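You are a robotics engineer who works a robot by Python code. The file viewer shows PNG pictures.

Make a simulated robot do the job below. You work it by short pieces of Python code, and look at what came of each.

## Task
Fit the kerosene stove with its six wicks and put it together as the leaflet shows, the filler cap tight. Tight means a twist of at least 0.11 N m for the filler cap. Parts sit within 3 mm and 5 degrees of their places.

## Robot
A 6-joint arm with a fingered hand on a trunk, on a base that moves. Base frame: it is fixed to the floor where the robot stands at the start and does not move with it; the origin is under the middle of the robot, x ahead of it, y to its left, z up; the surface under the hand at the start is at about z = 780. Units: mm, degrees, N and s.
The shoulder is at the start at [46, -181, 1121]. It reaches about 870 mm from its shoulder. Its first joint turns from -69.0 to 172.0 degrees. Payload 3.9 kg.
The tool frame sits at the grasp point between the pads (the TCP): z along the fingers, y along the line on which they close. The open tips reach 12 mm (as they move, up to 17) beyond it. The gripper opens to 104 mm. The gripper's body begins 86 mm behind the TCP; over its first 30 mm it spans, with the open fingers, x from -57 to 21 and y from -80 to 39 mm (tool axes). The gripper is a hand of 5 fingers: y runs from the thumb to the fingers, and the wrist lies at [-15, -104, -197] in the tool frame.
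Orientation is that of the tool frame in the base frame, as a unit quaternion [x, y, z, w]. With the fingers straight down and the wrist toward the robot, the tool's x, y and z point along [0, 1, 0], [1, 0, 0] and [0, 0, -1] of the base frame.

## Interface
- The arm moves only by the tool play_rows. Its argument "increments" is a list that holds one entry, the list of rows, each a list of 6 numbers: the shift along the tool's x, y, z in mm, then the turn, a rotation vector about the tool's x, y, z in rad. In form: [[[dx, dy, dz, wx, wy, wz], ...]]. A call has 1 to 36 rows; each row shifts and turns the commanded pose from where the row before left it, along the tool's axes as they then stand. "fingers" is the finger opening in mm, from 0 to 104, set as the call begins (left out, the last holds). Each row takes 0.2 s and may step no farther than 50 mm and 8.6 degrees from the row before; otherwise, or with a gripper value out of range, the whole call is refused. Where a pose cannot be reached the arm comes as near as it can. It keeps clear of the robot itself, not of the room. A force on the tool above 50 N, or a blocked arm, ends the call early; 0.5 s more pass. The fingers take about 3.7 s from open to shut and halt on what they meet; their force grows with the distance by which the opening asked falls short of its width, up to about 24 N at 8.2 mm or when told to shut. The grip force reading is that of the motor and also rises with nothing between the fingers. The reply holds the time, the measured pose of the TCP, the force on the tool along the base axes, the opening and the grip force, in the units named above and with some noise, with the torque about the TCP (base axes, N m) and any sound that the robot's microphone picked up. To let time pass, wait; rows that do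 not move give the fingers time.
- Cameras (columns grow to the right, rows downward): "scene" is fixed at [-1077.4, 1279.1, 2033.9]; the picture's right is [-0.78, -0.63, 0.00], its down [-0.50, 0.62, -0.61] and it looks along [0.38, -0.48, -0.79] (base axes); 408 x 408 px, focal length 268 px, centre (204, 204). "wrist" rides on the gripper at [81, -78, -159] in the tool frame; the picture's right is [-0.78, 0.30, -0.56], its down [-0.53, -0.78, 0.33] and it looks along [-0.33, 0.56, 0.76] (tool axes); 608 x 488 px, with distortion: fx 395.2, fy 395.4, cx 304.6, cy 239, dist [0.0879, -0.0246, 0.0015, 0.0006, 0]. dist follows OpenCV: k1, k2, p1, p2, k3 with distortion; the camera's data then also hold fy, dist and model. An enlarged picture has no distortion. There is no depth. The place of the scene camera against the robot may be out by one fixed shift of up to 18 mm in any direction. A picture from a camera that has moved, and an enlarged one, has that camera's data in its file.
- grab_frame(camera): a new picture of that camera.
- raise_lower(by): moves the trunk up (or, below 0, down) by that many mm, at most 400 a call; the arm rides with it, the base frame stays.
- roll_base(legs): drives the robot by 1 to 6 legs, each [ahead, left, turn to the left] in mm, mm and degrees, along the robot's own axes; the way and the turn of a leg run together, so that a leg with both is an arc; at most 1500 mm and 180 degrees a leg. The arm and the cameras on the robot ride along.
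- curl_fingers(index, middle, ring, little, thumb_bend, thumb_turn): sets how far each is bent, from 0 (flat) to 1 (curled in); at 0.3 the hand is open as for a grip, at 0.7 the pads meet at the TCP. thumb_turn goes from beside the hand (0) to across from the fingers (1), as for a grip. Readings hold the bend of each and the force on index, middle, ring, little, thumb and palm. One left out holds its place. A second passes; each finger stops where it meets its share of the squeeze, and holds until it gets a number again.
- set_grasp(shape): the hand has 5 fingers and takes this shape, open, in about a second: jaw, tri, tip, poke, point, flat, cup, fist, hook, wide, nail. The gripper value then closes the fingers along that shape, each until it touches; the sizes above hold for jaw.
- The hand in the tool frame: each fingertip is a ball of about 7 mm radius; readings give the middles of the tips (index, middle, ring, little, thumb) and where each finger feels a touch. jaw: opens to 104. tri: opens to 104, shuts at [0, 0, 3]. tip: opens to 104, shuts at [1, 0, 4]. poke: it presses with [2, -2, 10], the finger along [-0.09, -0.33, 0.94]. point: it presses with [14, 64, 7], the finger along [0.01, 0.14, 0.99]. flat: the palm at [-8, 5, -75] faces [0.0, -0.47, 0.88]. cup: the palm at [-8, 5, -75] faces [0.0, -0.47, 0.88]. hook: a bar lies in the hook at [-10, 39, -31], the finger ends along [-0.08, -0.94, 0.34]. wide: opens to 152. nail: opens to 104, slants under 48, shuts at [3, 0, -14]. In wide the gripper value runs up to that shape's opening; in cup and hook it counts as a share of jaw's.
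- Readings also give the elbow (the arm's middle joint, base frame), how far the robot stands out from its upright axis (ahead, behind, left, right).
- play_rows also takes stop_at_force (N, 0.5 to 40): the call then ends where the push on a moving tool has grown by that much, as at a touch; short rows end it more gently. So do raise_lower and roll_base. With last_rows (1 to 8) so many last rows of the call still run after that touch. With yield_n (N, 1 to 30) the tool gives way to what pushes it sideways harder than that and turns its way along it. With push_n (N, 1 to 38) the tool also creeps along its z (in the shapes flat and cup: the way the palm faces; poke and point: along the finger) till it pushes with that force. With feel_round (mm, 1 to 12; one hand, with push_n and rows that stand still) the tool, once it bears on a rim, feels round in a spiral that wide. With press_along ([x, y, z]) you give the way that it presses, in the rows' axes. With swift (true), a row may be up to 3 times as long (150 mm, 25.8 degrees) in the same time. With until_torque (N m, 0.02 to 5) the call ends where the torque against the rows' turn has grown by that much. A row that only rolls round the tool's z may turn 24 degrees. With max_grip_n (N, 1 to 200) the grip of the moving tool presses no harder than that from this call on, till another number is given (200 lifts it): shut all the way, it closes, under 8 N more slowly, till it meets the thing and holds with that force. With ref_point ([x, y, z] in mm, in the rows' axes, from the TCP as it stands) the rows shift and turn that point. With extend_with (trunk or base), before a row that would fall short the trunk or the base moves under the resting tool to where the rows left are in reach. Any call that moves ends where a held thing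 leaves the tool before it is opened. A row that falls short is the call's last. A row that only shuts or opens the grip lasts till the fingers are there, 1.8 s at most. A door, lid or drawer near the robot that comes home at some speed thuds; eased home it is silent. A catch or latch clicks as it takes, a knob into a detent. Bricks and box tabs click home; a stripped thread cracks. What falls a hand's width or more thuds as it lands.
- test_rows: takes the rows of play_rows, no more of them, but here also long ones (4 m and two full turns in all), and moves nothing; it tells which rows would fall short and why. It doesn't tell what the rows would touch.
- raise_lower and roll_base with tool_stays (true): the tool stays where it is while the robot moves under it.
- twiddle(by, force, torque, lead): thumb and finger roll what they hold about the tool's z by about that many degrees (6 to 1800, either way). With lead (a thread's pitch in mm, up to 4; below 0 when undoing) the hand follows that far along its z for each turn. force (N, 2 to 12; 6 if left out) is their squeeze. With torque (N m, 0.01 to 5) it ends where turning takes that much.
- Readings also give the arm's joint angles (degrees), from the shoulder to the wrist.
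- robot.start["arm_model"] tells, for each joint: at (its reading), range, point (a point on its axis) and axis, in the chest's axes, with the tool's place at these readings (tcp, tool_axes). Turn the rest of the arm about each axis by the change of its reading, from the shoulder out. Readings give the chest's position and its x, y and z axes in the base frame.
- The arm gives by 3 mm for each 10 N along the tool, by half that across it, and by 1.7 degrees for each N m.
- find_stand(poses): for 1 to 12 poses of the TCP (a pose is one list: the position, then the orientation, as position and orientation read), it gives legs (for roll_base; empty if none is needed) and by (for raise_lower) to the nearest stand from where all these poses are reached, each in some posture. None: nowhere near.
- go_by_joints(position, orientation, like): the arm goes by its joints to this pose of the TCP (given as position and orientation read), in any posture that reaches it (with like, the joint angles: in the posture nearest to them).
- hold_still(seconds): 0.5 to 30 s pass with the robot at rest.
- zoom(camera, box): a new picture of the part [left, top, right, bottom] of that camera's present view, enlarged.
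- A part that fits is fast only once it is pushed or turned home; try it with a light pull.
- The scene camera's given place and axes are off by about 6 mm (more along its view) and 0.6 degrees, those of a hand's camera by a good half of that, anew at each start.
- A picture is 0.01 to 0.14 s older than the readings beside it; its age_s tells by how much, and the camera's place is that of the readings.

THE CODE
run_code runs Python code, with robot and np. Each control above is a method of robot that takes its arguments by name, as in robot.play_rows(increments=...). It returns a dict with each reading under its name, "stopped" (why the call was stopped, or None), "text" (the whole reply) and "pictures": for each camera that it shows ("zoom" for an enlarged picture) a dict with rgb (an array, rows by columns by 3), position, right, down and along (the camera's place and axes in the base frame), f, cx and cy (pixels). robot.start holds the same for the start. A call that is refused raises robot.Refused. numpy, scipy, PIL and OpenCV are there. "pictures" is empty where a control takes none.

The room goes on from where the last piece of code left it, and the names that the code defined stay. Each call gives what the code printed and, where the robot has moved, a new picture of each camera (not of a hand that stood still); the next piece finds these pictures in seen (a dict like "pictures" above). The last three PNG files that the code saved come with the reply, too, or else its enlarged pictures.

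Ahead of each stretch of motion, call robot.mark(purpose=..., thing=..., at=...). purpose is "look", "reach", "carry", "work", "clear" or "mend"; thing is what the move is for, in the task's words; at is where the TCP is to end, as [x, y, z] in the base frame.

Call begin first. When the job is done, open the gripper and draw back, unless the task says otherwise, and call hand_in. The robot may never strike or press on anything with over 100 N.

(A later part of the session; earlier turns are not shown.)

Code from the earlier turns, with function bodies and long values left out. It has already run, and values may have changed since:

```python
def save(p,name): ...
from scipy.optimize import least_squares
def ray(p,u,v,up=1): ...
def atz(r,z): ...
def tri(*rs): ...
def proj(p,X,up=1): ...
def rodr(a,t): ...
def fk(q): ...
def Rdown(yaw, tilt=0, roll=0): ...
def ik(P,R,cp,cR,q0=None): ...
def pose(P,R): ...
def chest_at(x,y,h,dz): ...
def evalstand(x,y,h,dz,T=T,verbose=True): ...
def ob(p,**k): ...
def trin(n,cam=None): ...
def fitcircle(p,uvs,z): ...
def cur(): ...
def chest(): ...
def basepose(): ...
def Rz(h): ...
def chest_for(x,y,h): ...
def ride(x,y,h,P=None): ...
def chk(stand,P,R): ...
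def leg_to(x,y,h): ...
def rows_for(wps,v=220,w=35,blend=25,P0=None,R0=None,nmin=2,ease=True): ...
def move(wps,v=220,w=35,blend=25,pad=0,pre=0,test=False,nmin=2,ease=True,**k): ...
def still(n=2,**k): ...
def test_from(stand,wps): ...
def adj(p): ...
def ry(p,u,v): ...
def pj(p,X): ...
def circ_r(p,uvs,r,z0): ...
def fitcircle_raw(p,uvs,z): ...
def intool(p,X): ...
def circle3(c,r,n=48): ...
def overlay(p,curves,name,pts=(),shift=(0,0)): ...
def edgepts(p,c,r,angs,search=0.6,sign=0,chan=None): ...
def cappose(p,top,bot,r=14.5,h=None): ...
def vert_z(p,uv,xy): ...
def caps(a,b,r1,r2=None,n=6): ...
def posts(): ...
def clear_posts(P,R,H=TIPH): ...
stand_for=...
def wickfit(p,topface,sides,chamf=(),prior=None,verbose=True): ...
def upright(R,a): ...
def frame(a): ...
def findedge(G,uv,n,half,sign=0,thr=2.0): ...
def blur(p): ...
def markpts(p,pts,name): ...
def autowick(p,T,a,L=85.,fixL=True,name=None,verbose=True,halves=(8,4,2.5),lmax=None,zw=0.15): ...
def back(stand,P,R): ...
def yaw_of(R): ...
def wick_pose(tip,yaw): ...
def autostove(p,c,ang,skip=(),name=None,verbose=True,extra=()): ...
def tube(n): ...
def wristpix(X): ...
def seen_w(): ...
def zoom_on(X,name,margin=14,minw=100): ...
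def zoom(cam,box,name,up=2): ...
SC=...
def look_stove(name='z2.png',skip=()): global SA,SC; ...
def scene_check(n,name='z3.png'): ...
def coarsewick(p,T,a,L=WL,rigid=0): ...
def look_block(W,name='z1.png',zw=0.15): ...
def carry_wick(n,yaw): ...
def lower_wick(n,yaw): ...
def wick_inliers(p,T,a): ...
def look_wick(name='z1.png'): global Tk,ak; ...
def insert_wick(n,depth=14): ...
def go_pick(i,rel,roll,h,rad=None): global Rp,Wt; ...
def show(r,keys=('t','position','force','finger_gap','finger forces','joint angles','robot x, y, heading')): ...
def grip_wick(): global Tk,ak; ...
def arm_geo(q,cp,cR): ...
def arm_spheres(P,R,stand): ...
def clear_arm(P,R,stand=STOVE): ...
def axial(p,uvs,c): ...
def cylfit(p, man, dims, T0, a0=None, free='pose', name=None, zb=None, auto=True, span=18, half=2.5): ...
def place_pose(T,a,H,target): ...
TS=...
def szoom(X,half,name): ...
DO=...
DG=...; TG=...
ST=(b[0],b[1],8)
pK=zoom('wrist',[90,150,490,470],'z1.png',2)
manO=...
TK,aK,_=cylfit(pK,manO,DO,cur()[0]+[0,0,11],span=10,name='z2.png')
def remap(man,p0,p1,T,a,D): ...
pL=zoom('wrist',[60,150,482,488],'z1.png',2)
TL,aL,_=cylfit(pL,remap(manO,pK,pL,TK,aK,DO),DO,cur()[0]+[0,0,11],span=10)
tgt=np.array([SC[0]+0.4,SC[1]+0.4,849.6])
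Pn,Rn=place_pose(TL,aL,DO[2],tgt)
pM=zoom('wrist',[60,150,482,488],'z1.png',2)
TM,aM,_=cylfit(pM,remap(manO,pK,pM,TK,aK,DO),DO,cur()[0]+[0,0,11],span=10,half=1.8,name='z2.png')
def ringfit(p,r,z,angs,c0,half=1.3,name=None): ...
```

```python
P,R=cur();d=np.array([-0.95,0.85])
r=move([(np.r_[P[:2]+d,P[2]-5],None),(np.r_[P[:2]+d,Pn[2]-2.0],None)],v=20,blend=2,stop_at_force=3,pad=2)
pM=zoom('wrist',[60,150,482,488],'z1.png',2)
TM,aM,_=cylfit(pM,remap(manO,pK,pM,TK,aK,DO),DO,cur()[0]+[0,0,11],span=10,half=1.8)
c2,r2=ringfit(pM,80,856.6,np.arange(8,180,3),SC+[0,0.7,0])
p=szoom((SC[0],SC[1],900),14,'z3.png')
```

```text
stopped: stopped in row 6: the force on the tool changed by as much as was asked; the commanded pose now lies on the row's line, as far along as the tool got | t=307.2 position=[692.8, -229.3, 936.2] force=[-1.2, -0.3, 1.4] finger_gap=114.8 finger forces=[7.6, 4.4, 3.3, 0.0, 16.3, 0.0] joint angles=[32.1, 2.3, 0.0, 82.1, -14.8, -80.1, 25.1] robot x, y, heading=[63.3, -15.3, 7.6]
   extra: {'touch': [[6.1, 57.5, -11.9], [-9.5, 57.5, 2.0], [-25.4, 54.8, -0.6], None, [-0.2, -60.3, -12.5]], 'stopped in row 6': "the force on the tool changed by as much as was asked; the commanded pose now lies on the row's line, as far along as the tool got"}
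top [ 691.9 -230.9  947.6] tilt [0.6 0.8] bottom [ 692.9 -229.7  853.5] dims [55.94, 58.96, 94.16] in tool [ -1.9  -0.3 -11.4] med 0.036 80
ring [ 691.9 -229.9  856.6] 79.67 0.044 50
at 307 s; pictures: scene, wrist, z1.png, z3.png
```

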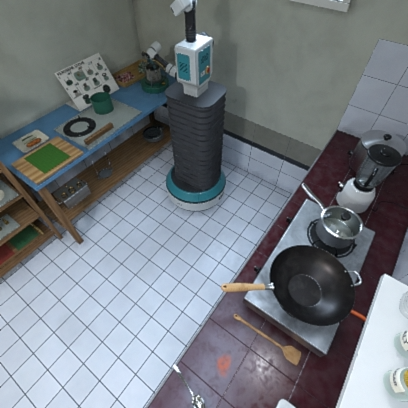

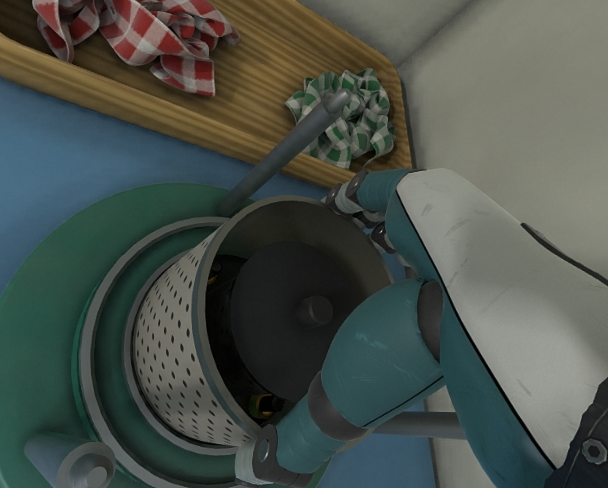

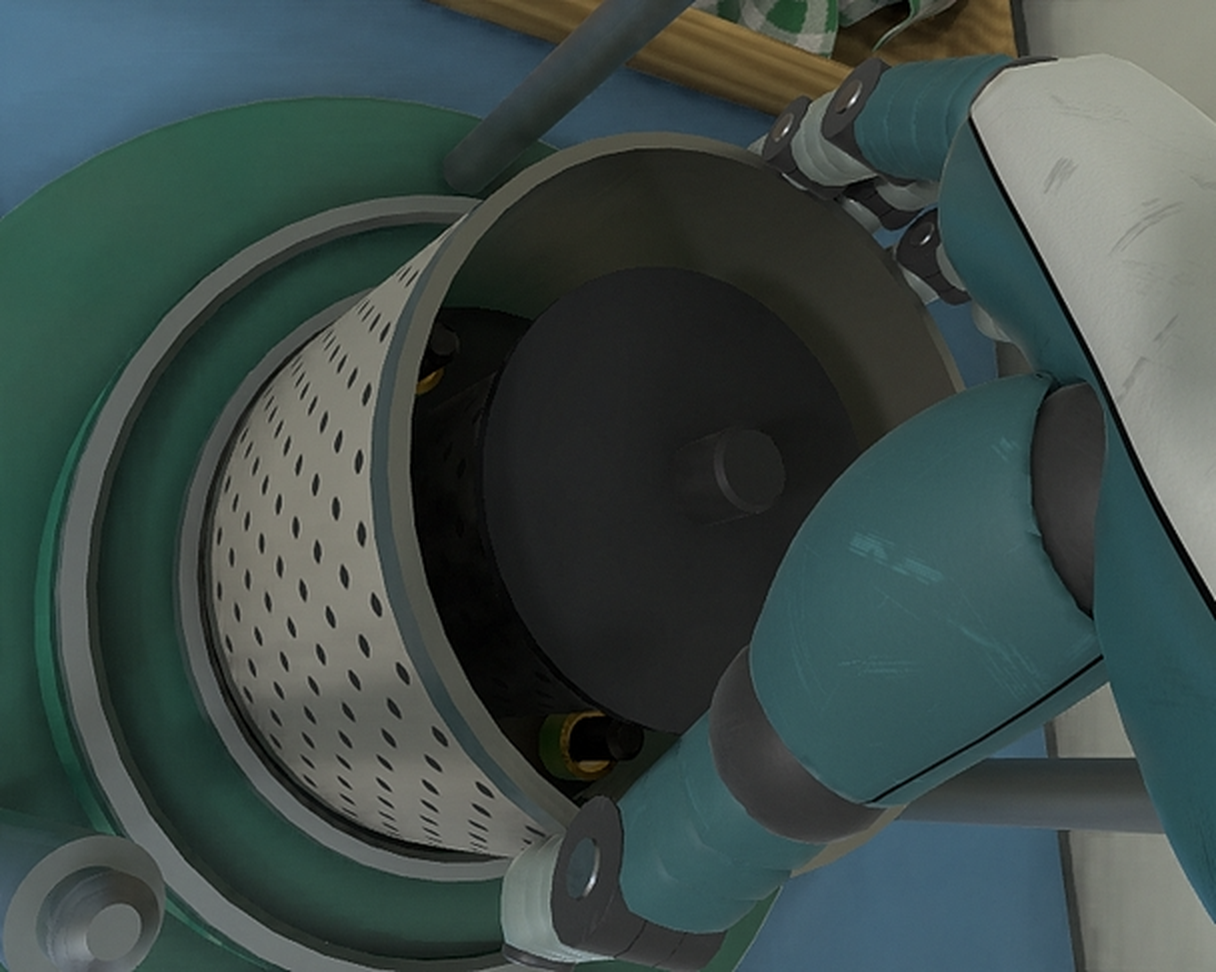

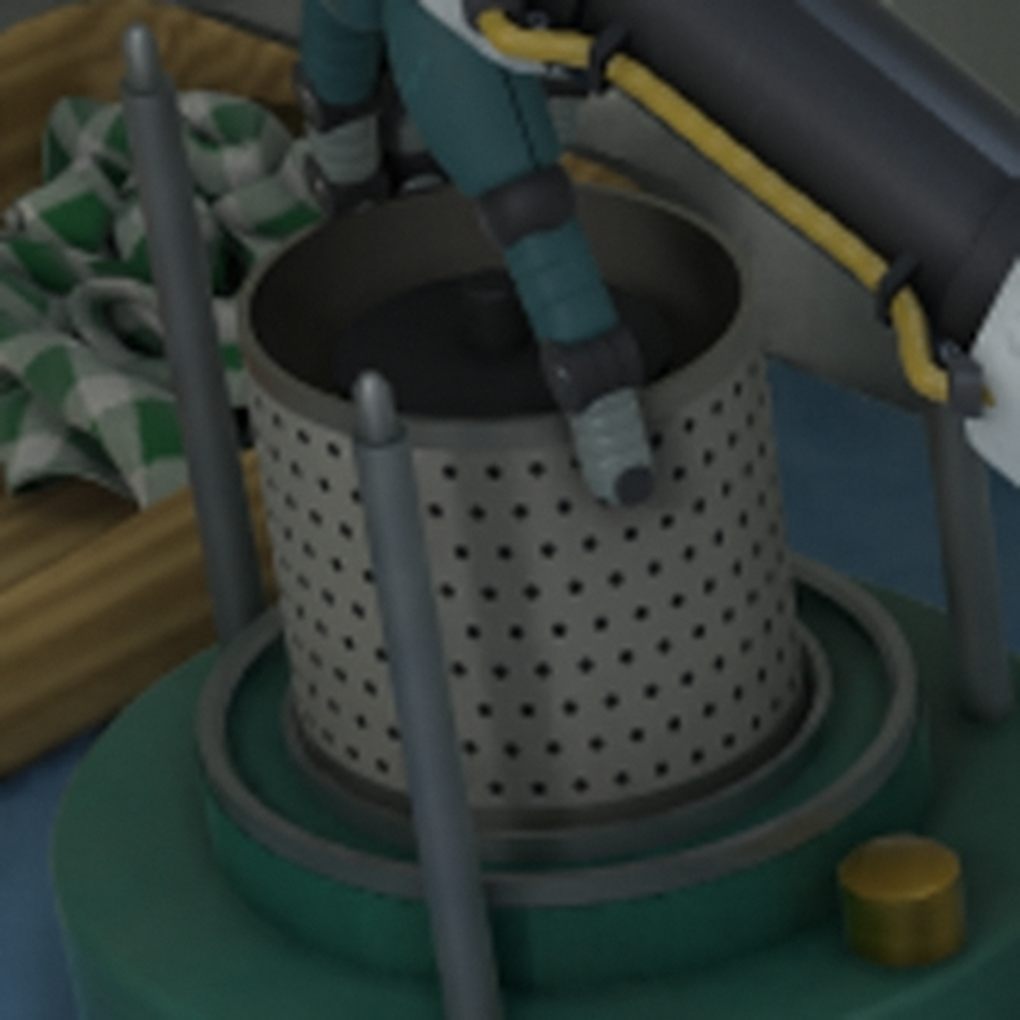

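```python
P,R=cur();d=np.array([-0.8,0.1])
r=move([(np.r_[P[:2]+d,P[2]-0.3],None),(np.r_[P[:2]+d,P[2]-5],None)],v=8,blend=0.4,stop_at_force=4,pad=2)
pM=zoom('wrist',[60,150,482,488],'z1.png',2)
TM,aM,_=cylfit(pM,remap(manO,pK,pM,TK,aK,DO),DO,cur()[0]+[0,0,11],span=10,half=1.8)
c2,r2=ringfit(pM,80,856.6,np.arange(8,180,3),SC+[0,0.7,0])
p=szoom((SC[0],SC[1],900),14,'z3.png')
```

```text
stopped: None | t=309.0 position=[692.8, -229.0, 933.4] force=[-0.1, -0.6, 0.1] finger_gap=114.9 finger forces=[8.5, 4.1, 3.1, 0.0, 15.3, 0.1] joint angles=[31.8, 2.2, 0.0, 81.9, -14.9, -79.6, 25.3] robot x, y, heading=[63.3, -15.3, 7.6]
   extra: {'mean force': [0.06, 0.61, -0.09], 'touch': [[5.7, 58.4, -12.2], [-10.3, 58.3, 1.4], [-25.0, 54.1, -1.1], None, [0.9, -59.9, -12.6]]}
top [ 691.7 -230.   945.4] tilt [0.3 0.4] bottom [ 692.2 -229.4  851.2] dims [55.94, 58.96, 94.16] in tool [ -1.5  -0.6 -11.9] med 0.067 82
ring [ 692.4 -230.5  856.6] 79.99 0.048 52
at 309 s; pictures: scene, wrist, z1.png, z3.png
```

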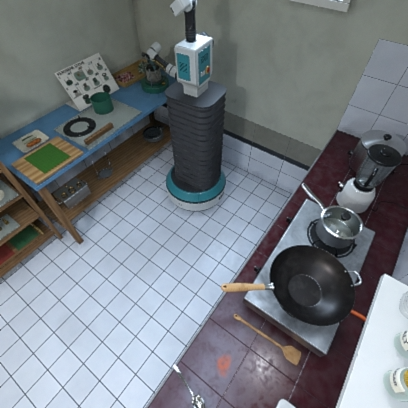

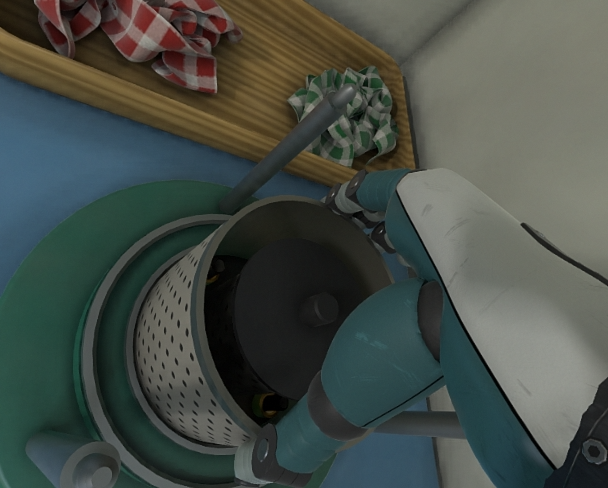

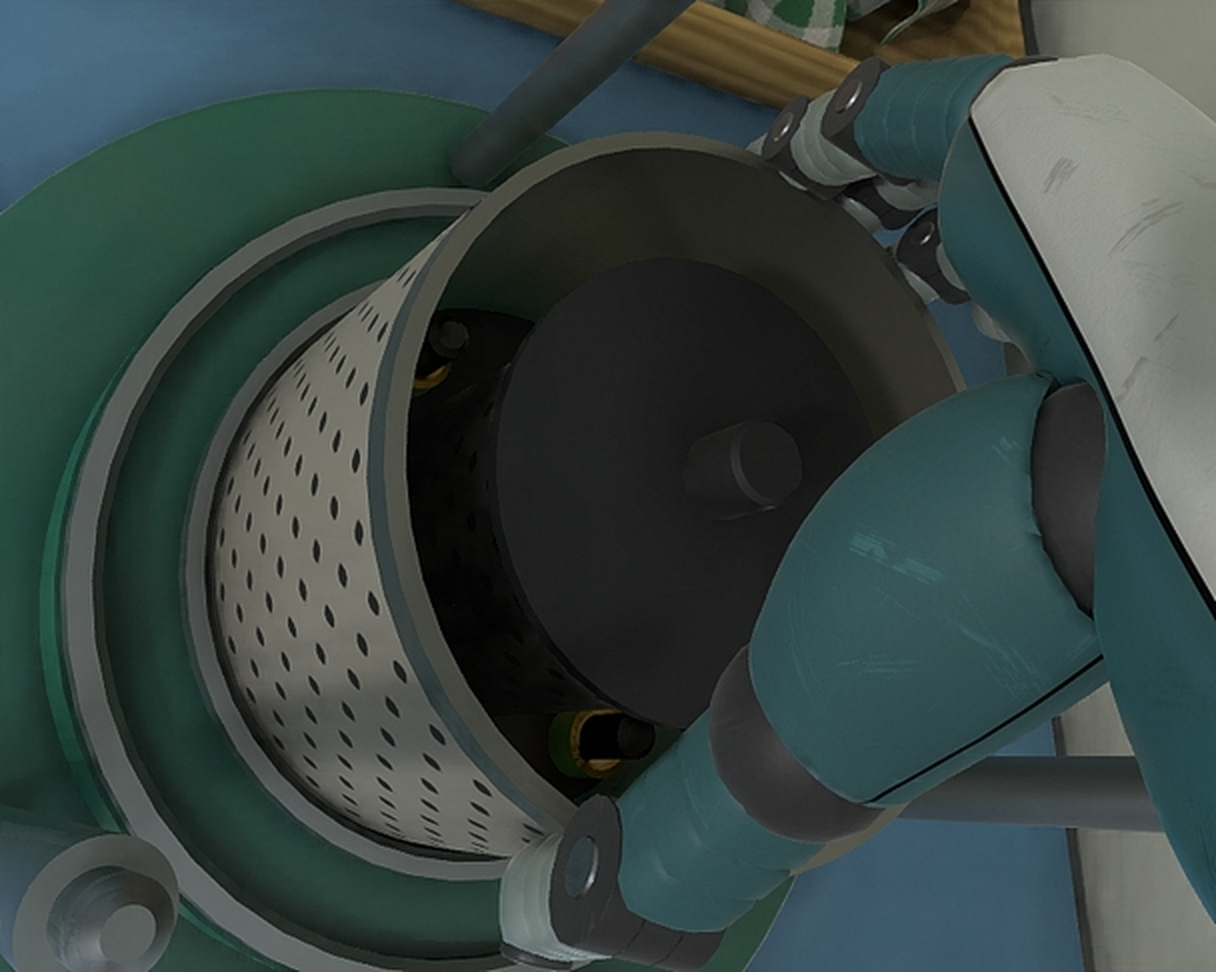

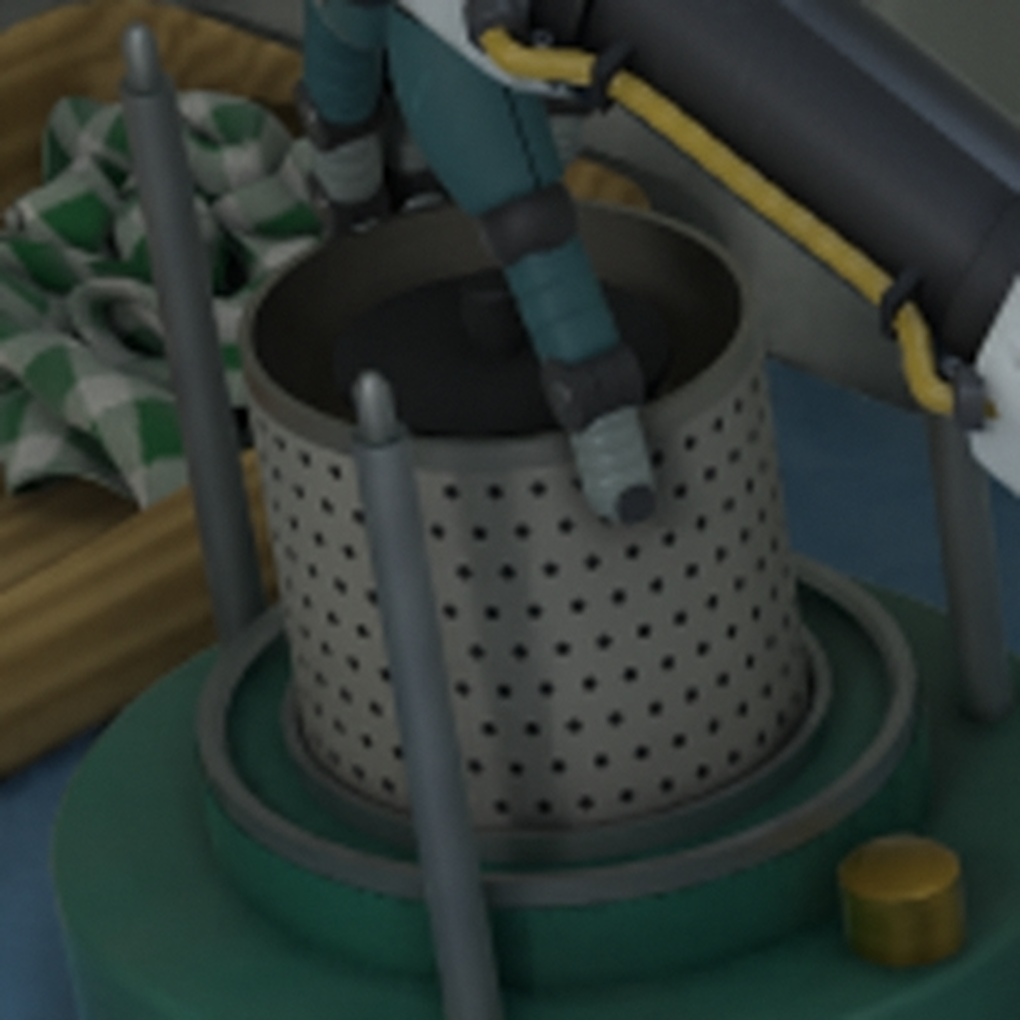

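```python
P,R=cur()
robot.mark(purpose='clear',thing='outer sleeve',at=[float(P[0]),float(P[1]),1015.])
r=move([((P[0],P[1],1015),None)],pre=3,fingers=134)
pN=zoom_on(np.vstack([circle3(np.r_[SC[:2],945],62),circle3(np.r_[SC[:2],857],86)]),'z1.png')
Tm=np.r_[SC[:2],944.5]
def manpts(p,T,D,spec):
    return {k:[tuple(pj(p,T-[0,0,D[2] if k[0]=='b' else 0]+(D[0] if k[1]=='i' else D[1])*np.array([np.cos(a),np.sin(a),0]))[0]) for a in np.radians(v)] for k,v in spec.items()}
TN,aN,_=cylfit(pN,manpts(pN,Tm,DO,{'ti':range(0,360,20)}),DO,Tm,span=11,half=4,name='z1.png')
c2,r2=ringfit(pN,80,856.6,np.arange(8,180,3),SC+[0,0.7,0])
p=szoom((SC[0],SC[1],900),14,'z3.png')
```

```text
stopped: None | t=311.5 position=[691.8, -229.6, 1014.1] force=[0.3, -1.0, 0.2] finger_gap=133.8 finger forces=[0.1, 0.1, 0.1, 0.1, 0.1, 0.1] joint angles=[38.2, 2.4, 0.0, 87.7, -14.5, -91.2, 21.9] robot x, y, heading=[63.3, -15.3, 7.6]
top [ 691.  -230.7  944.7] tilt [ 0.2 -0. ] bottom [ 691.3 -230.7  850.6] dims [55.94, 58.96, 94.16] in tool [-0.6 -0.8 69.4] med 0.033 120
ring [ 690.9 -230.4  856.6] 79.99 0.041 58
at 312 s; pictures: scene, wrist, z1.png, z3.png
```

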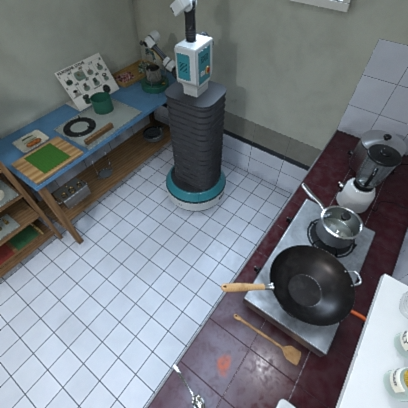

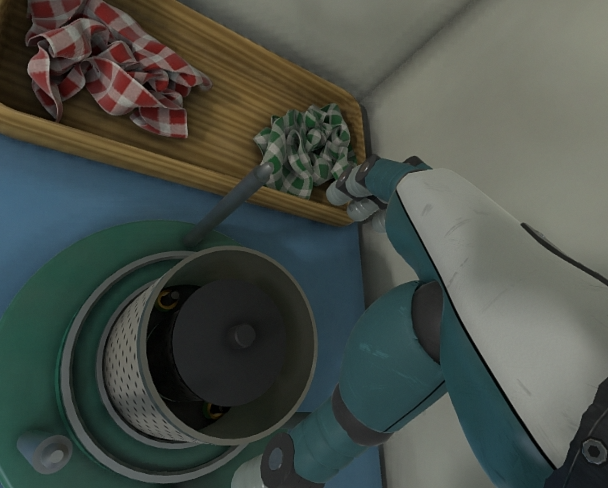

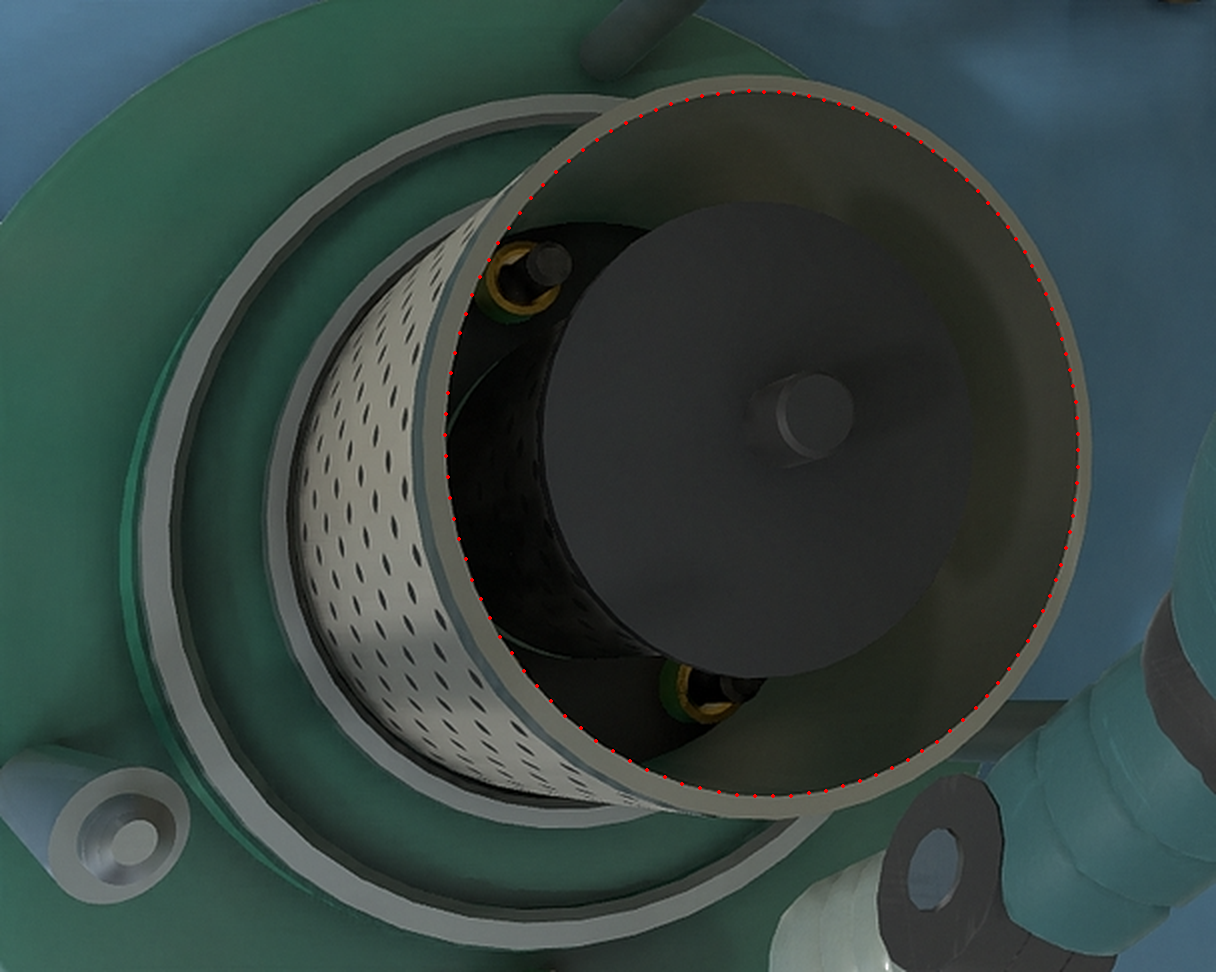

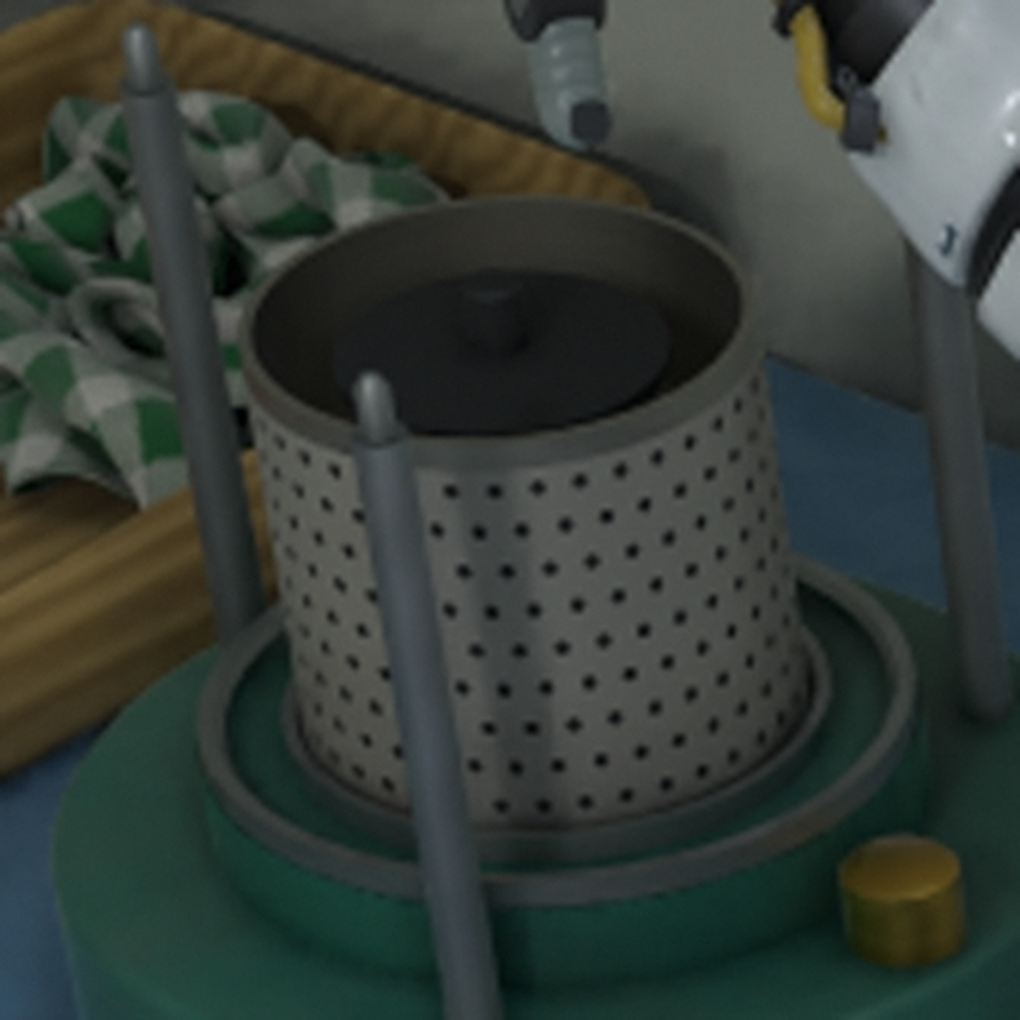

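```python
robot.mark(purpose='reach',thing='green shield',at=[757.,284.,889.])
st=stand_for((757,284),41);print(st)
show(robot.roll_base(legs=[leg_to(*st)]))
r=show(robot.curl_fingers(index=0.3,middle=0.3,ring=1,little=1,thumb_bend=0.3,thumb_turn=1));print(r['fingertips'],r['bend'])
yw=yaw_of(cur()[1])
r=move([((757,284,918),Rdown(yw))],pad=1,max_grip_n=200)
print(r['fingertips'],r['bend'],r['shape'])
pO=zoom('wrist',[50,140,485,488],'z1.png',2)
p=szoom((757,284,910),18,'z2.png')
```

```text
(np.float64(114.3300953387344), np.float64(116.9307519539284), 41)
stopped: None | t=314.0 position=[753.9, 290.9, 1015.1] force=[-0.1, 0.9, 0.9] finger_gap=133.8 finger forces=[0.0, 0.0, 0.0, 0.1, 0.1, 0.0] joint angles=[38.2, 2.4, 0.0, 87.7, -14.5, -91.2, 21.9] robot x, y, heading=[114.5, 114.9, 41.7]
stopped: None | t=315.3 position=[754.0, 290.6, 1015.2] force=[0.3, 0.2, -0.7] finger_gap=107.6 finger forces=[0.0, 0.1, 0.0, 0.0, 0.0, 0.0] joint angles=[38.2, 2.4, 0.0, 87.6, -14.5, -91.2, 21.9] robot x, y, heading=[114.5, 114.9, 41.7]
   extra: {'mean force': [-0.13, -0.04, 0.14]}
[[7.2, 62.9, -0.3], [-10.2, 61.4, 3.2], [-33.0, 49.0, -0.7], [-54.2, 48.5, -14.5], [-0.2, -59.7, 1.7]] [0.29, 0.29, 0.38, 0.37, 0.33, 0.97]
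stopped: None | t=316.9 position=[758.9, 283.8, 916.8] force=[0.0, 0.2, 0.1] finger_gap=101.7 finger forces=[0.0, 0.1, 0.0, 0.0, 0.0, 0.1] joint angles=[30.8, 3.5, 0.0, 80.4, -13.3, -77.2, 25.8] robot x, y, heading=[114.5, 114.9, 41.7]
[[6.2, 56.8, 2.8], [-11.0, 59.0, 3.6], [-25.4, -9.6, -21.3], [-36.1, -4.8, -19.1], [-0.2, -59.7, 1.7]] [0.31, 0.3, 0.8, 0.76, 0.33, 0.97] fingers
at 317 s; pictures: scene, wrist, z1.png, z2.png
```

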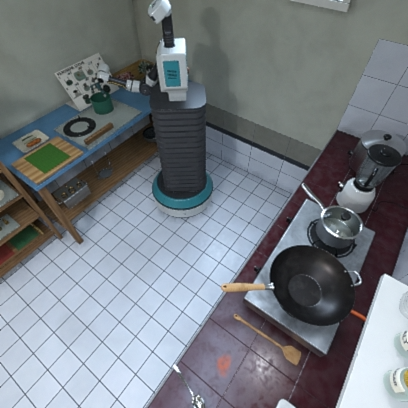

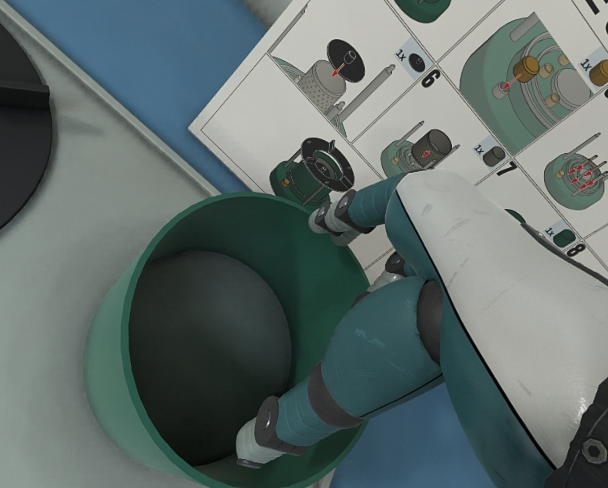

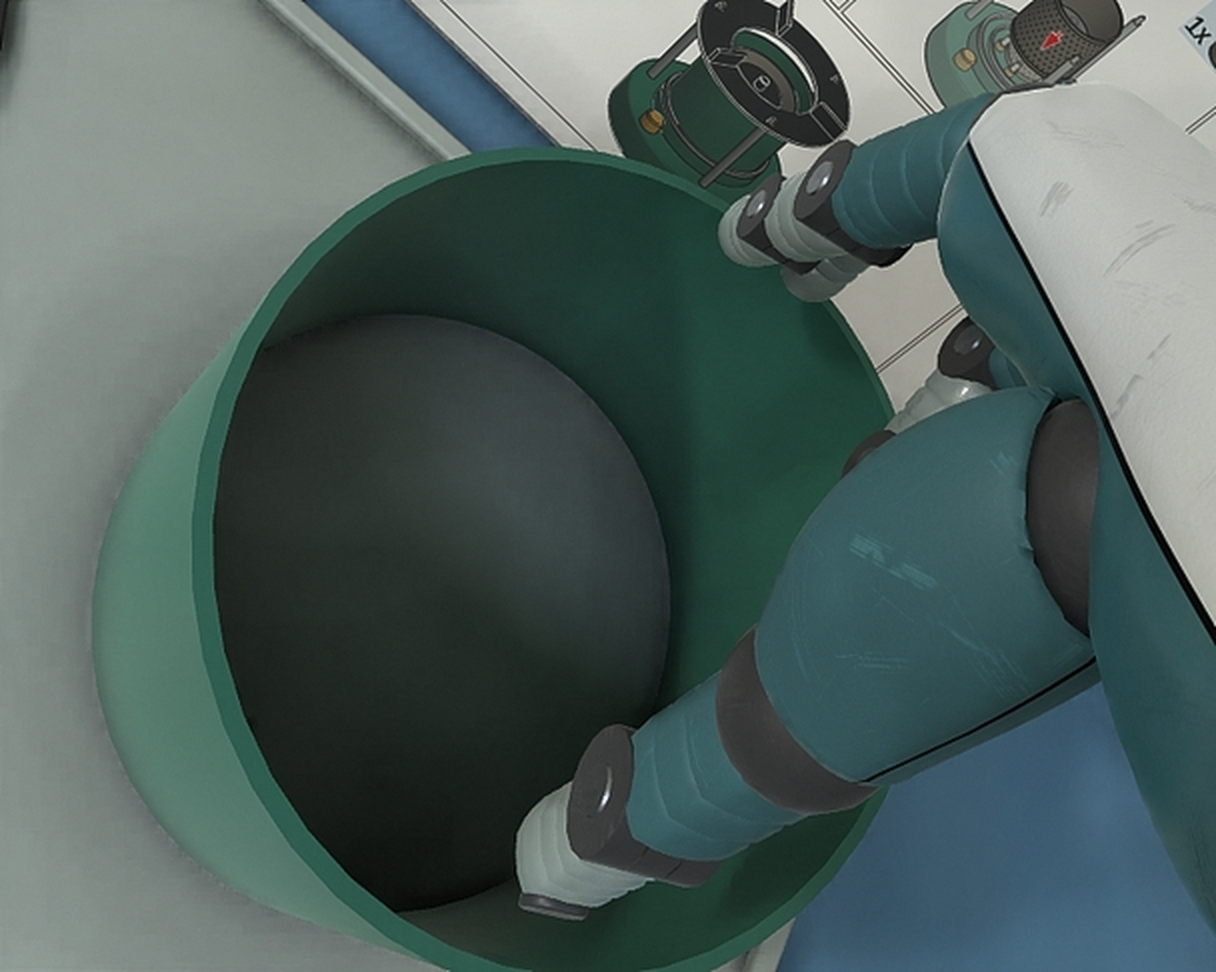

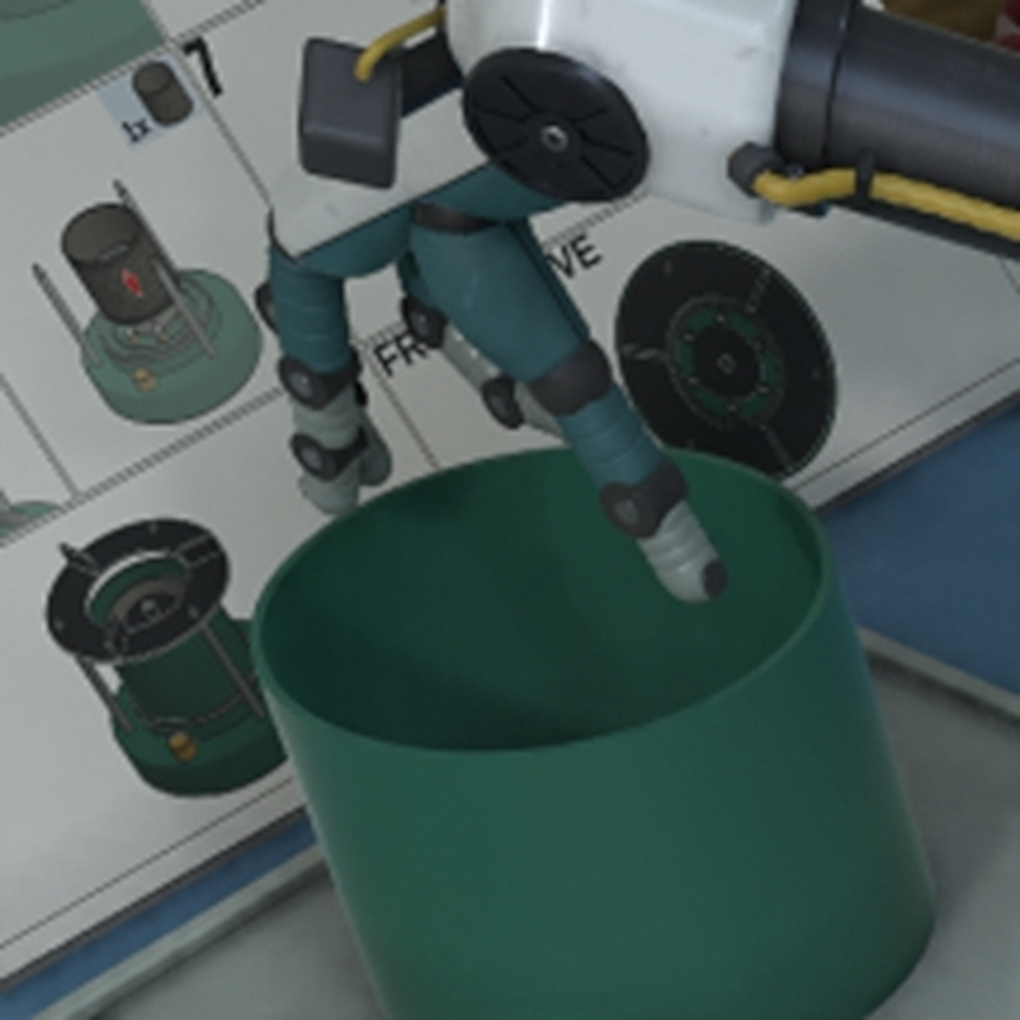

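```python
manG={'ti':[(540,162),(420,188),(310,272),(240,390),(214,540),(240,700),(310,835),(390,908),(660,188),(850,352),(700,955),(800,885)],
 'to':[(520,147),(400,180),(305,250),(860,352),(780,930),(850,855)],'bi':[(400,315),(520,342),(620,435),(668,580),(660,700)],'bo':[(92,620),(115,745),(190,855),(110,500)]}
TG,aG,DG=cylfit(pO,manG,DG,TG,free='dims',zb=788.3,name='z1.png',span=10,half=2)
_=cylfit(pO,manG,DG,TG,span=10,half=2)
```

```text
top [758.6 283.1 892.3] tilt [0. 0.] bottom [758.6 283.1 788.3] dims [74.1, 77.11, 103.98] in tool [-0.6 -0.5 24.5] med 0.077 166
top [758.5 283.  892.3] tilt [0.1 0.2] bottom [758.6 283.3 788.3] dims [74.1, 77.11, 103.98] in tool [-0.7 -0.6 24.5] med 0.042 164
at 317 s; pictures: z1.png
```

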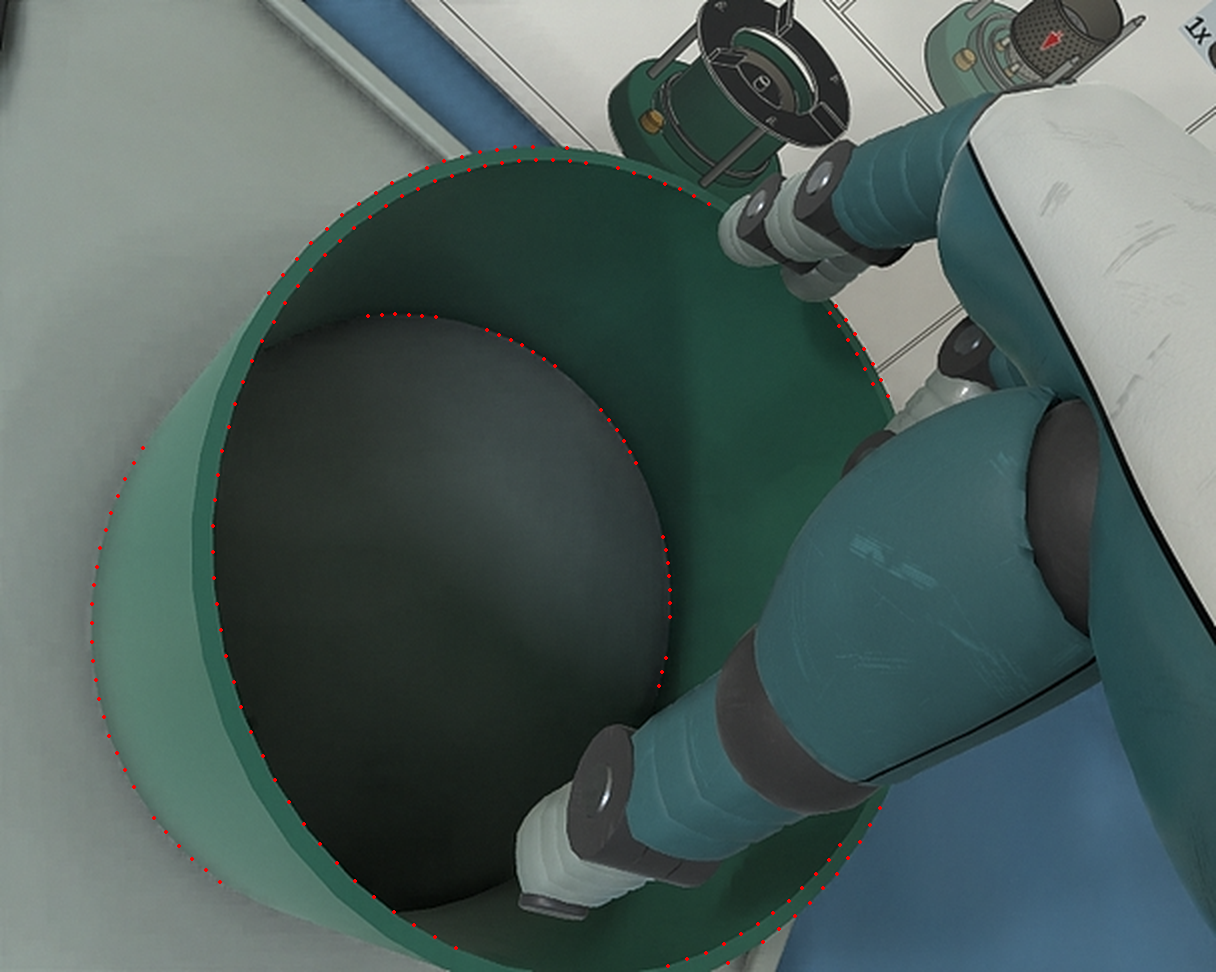

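```python
P,R=cur();Pg=P+R@np.array([0.6,-2.5,0])-[0,0,29.3]
robot.mark(purpose='reach',thing='green shield',at=[float(x) for x in Pg])
r=move([(Pg,None)],v=70)
print(r['fingertips'])
r=show(robot.curl_fingers(index=0.24,middle=0.24,thumb_bend=0.17));print(r['fingertips'],r['bend'],r['grasp_force'])
pP=zoom('wrist',[50,140,485,488],'z1.png',2)
p=szoom((757,284,890),16,'z2.png')
```

```text
stopped: None | t=318.2 position=[754.7, 283.0, 887.6] force=[-0.2, -0.1, 0.1] finger_gap=101.7 finger forces=[0.0, 0.0, 0.0, 0.0, 0.0, 0.0] joint angles=[28.9, 3.0, 0.0, 77.6, -14.0, -72.7, 27.2] robot x, y, heading=[114.5, 114.9, 41.7]
[[6.2, 56.8, 2.8], [-11.0, 59.0, 3.6], [-24.6, -20.1, -52.4], [-32.8, -21.2, -42.7], [-0.2, -59.7, 1.7]]
stopped: None | t=319.4 position=[754.2, 282.5, 888.1] force=[-0.1, 0.6, 0.0] finger_gap=115.4 finger forces=[0.0, 7.7, 0.1, 0.0, 8.2, 0.0] joint angles=[28.7, 3.1, 0.0, 78.0, -14.0, -72.8, 27.1] robot x, y, heading=[114.5, 114.9, 41.7]
   extra: {'mean force': [0.11, 0.16, 0.05], 'touch': [None, [-12.2, 75.2, -4.9], None, None, [5.0, -74.8, 3.6]]}
[[5.6, 63.9, 0.3], [-10.7, 67.2, 3.6], [-24.6, -10.3, -63.1], [-32.9, -17.1, -55.8], [0.9, -66.5, -0.8]] [0.26, 0.25, 1.0, 0.94, 0.17, 0.96] 7.5
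at 319 s; pictures: scene, wrist, z1.png, z2.png
```

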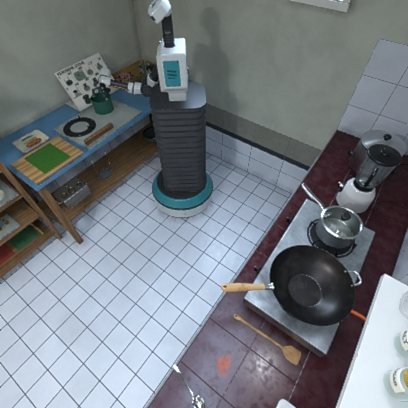

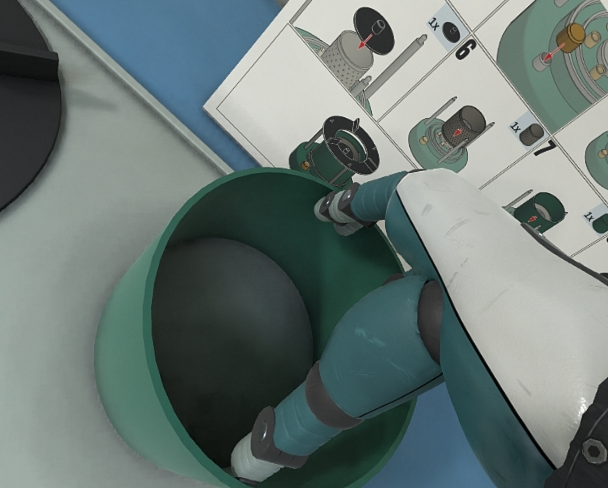

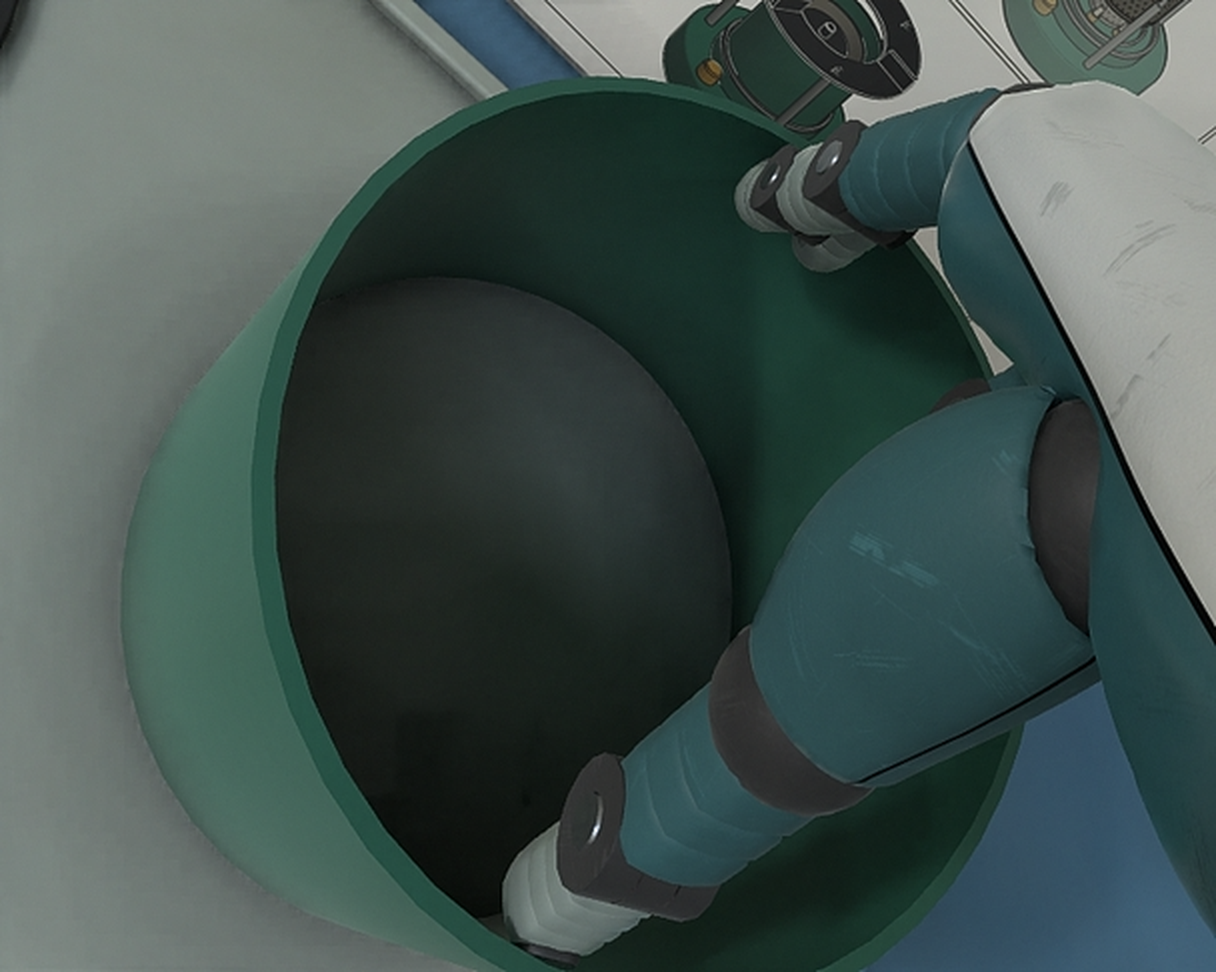

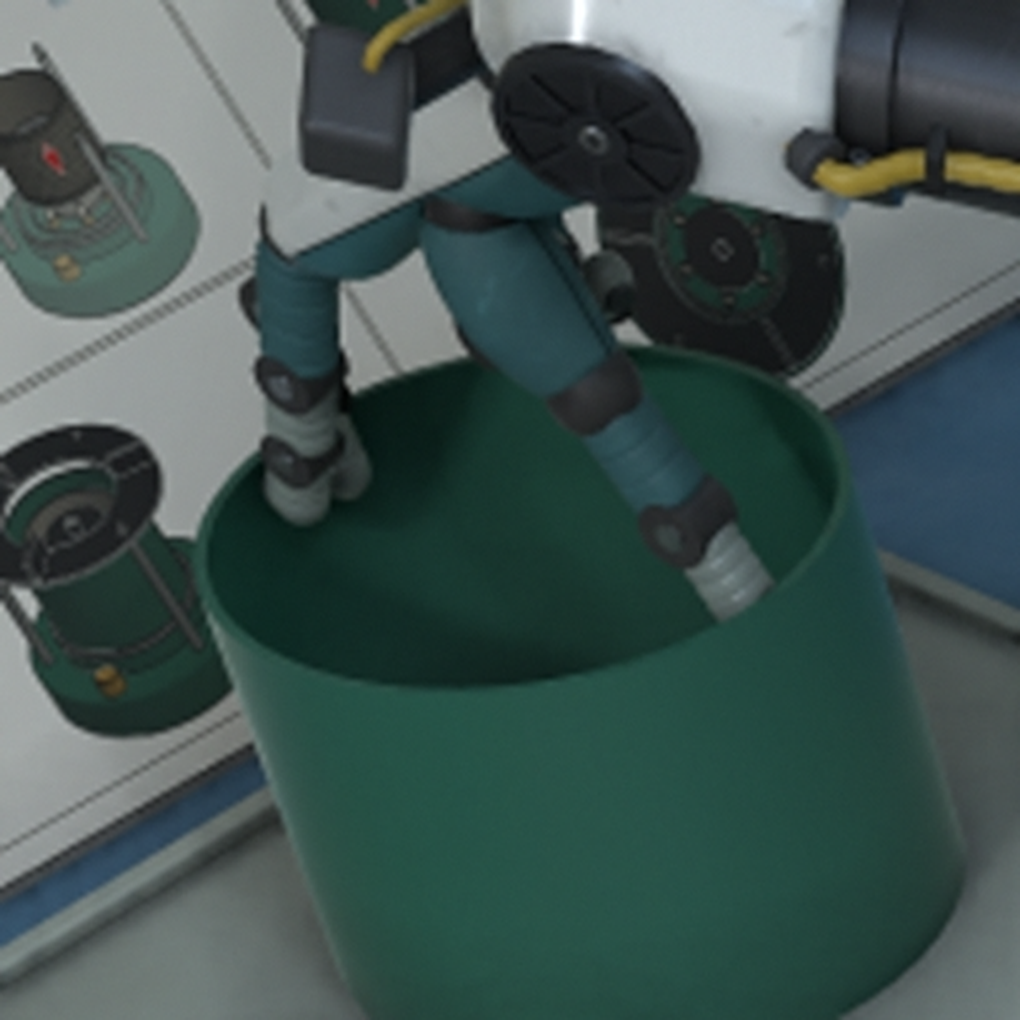

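```python
r=show(robot.curl_fingers(index=0.2,middle=0.235,thumb_bend=0.15));print(r['fingertips'],r['bend'],r['grasp_force'])
pP=zoom('wrist',[50,140,485,488],'z1.png',2)
manG={'ti':[(610,91),(500,112),(400,178),(320,290),(277,450),(290,620),(345,770),(440,890),(730,114)],
 'to':[(600,76),(480,104),(380,168),(950,295),(985,360),(1000,800),(930,915)],'bi':[(440,278),(560,305),(670,400),(728,540),(728,660)],'bo':[(121,600),(145,745),(220,855),(145,470)]}
TP,aP,_=cylfit(pP,manG,DG,TG,span=8,half=2.5,name='z1.png')
```

```text
stopped: None | t=320.9 position=[754.3, 282.5, 887.6] force=[-0.4, 0.2, 0.6] finger_gap=118.1 finger forces=[1.6, 6.1, 0.0, 0.0, 7.8, 0.0] joint angles=[28.7, 3.1, 0.0, 77.9, -13.9, -72.9, 27.2] robot x, y, heading=[114.5, 114.9, 41.7]
   extra: {'mean force': [-0.16, 0.11, 0.15], 'touch': [[10.5, 76.9, 0.9], [-14.5, 78.0, -0.8], None, None, [0.2, -72.3, 3.8]]}
[[7.2, 70.5, -1.9], [-11.5, 71.2, 3.0], [-24.7, -9.7, -62.7], [-35.1, -13.0, -62.8], [-3.2, -62.8, -0.3]] [0.22, 0.23, 1.0, 0.98, 0.19, 0.98] 7.5
top [755.8 281.  893.3] tilt [0.  0.1] bottom [755.9 281.2 789.3] dims [74.1, 77.11, 103.98] in tool [-1.8  1.1 -5.7] med 0.247 55
at 321 s; pictures: scene, wrist, z1.png
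```

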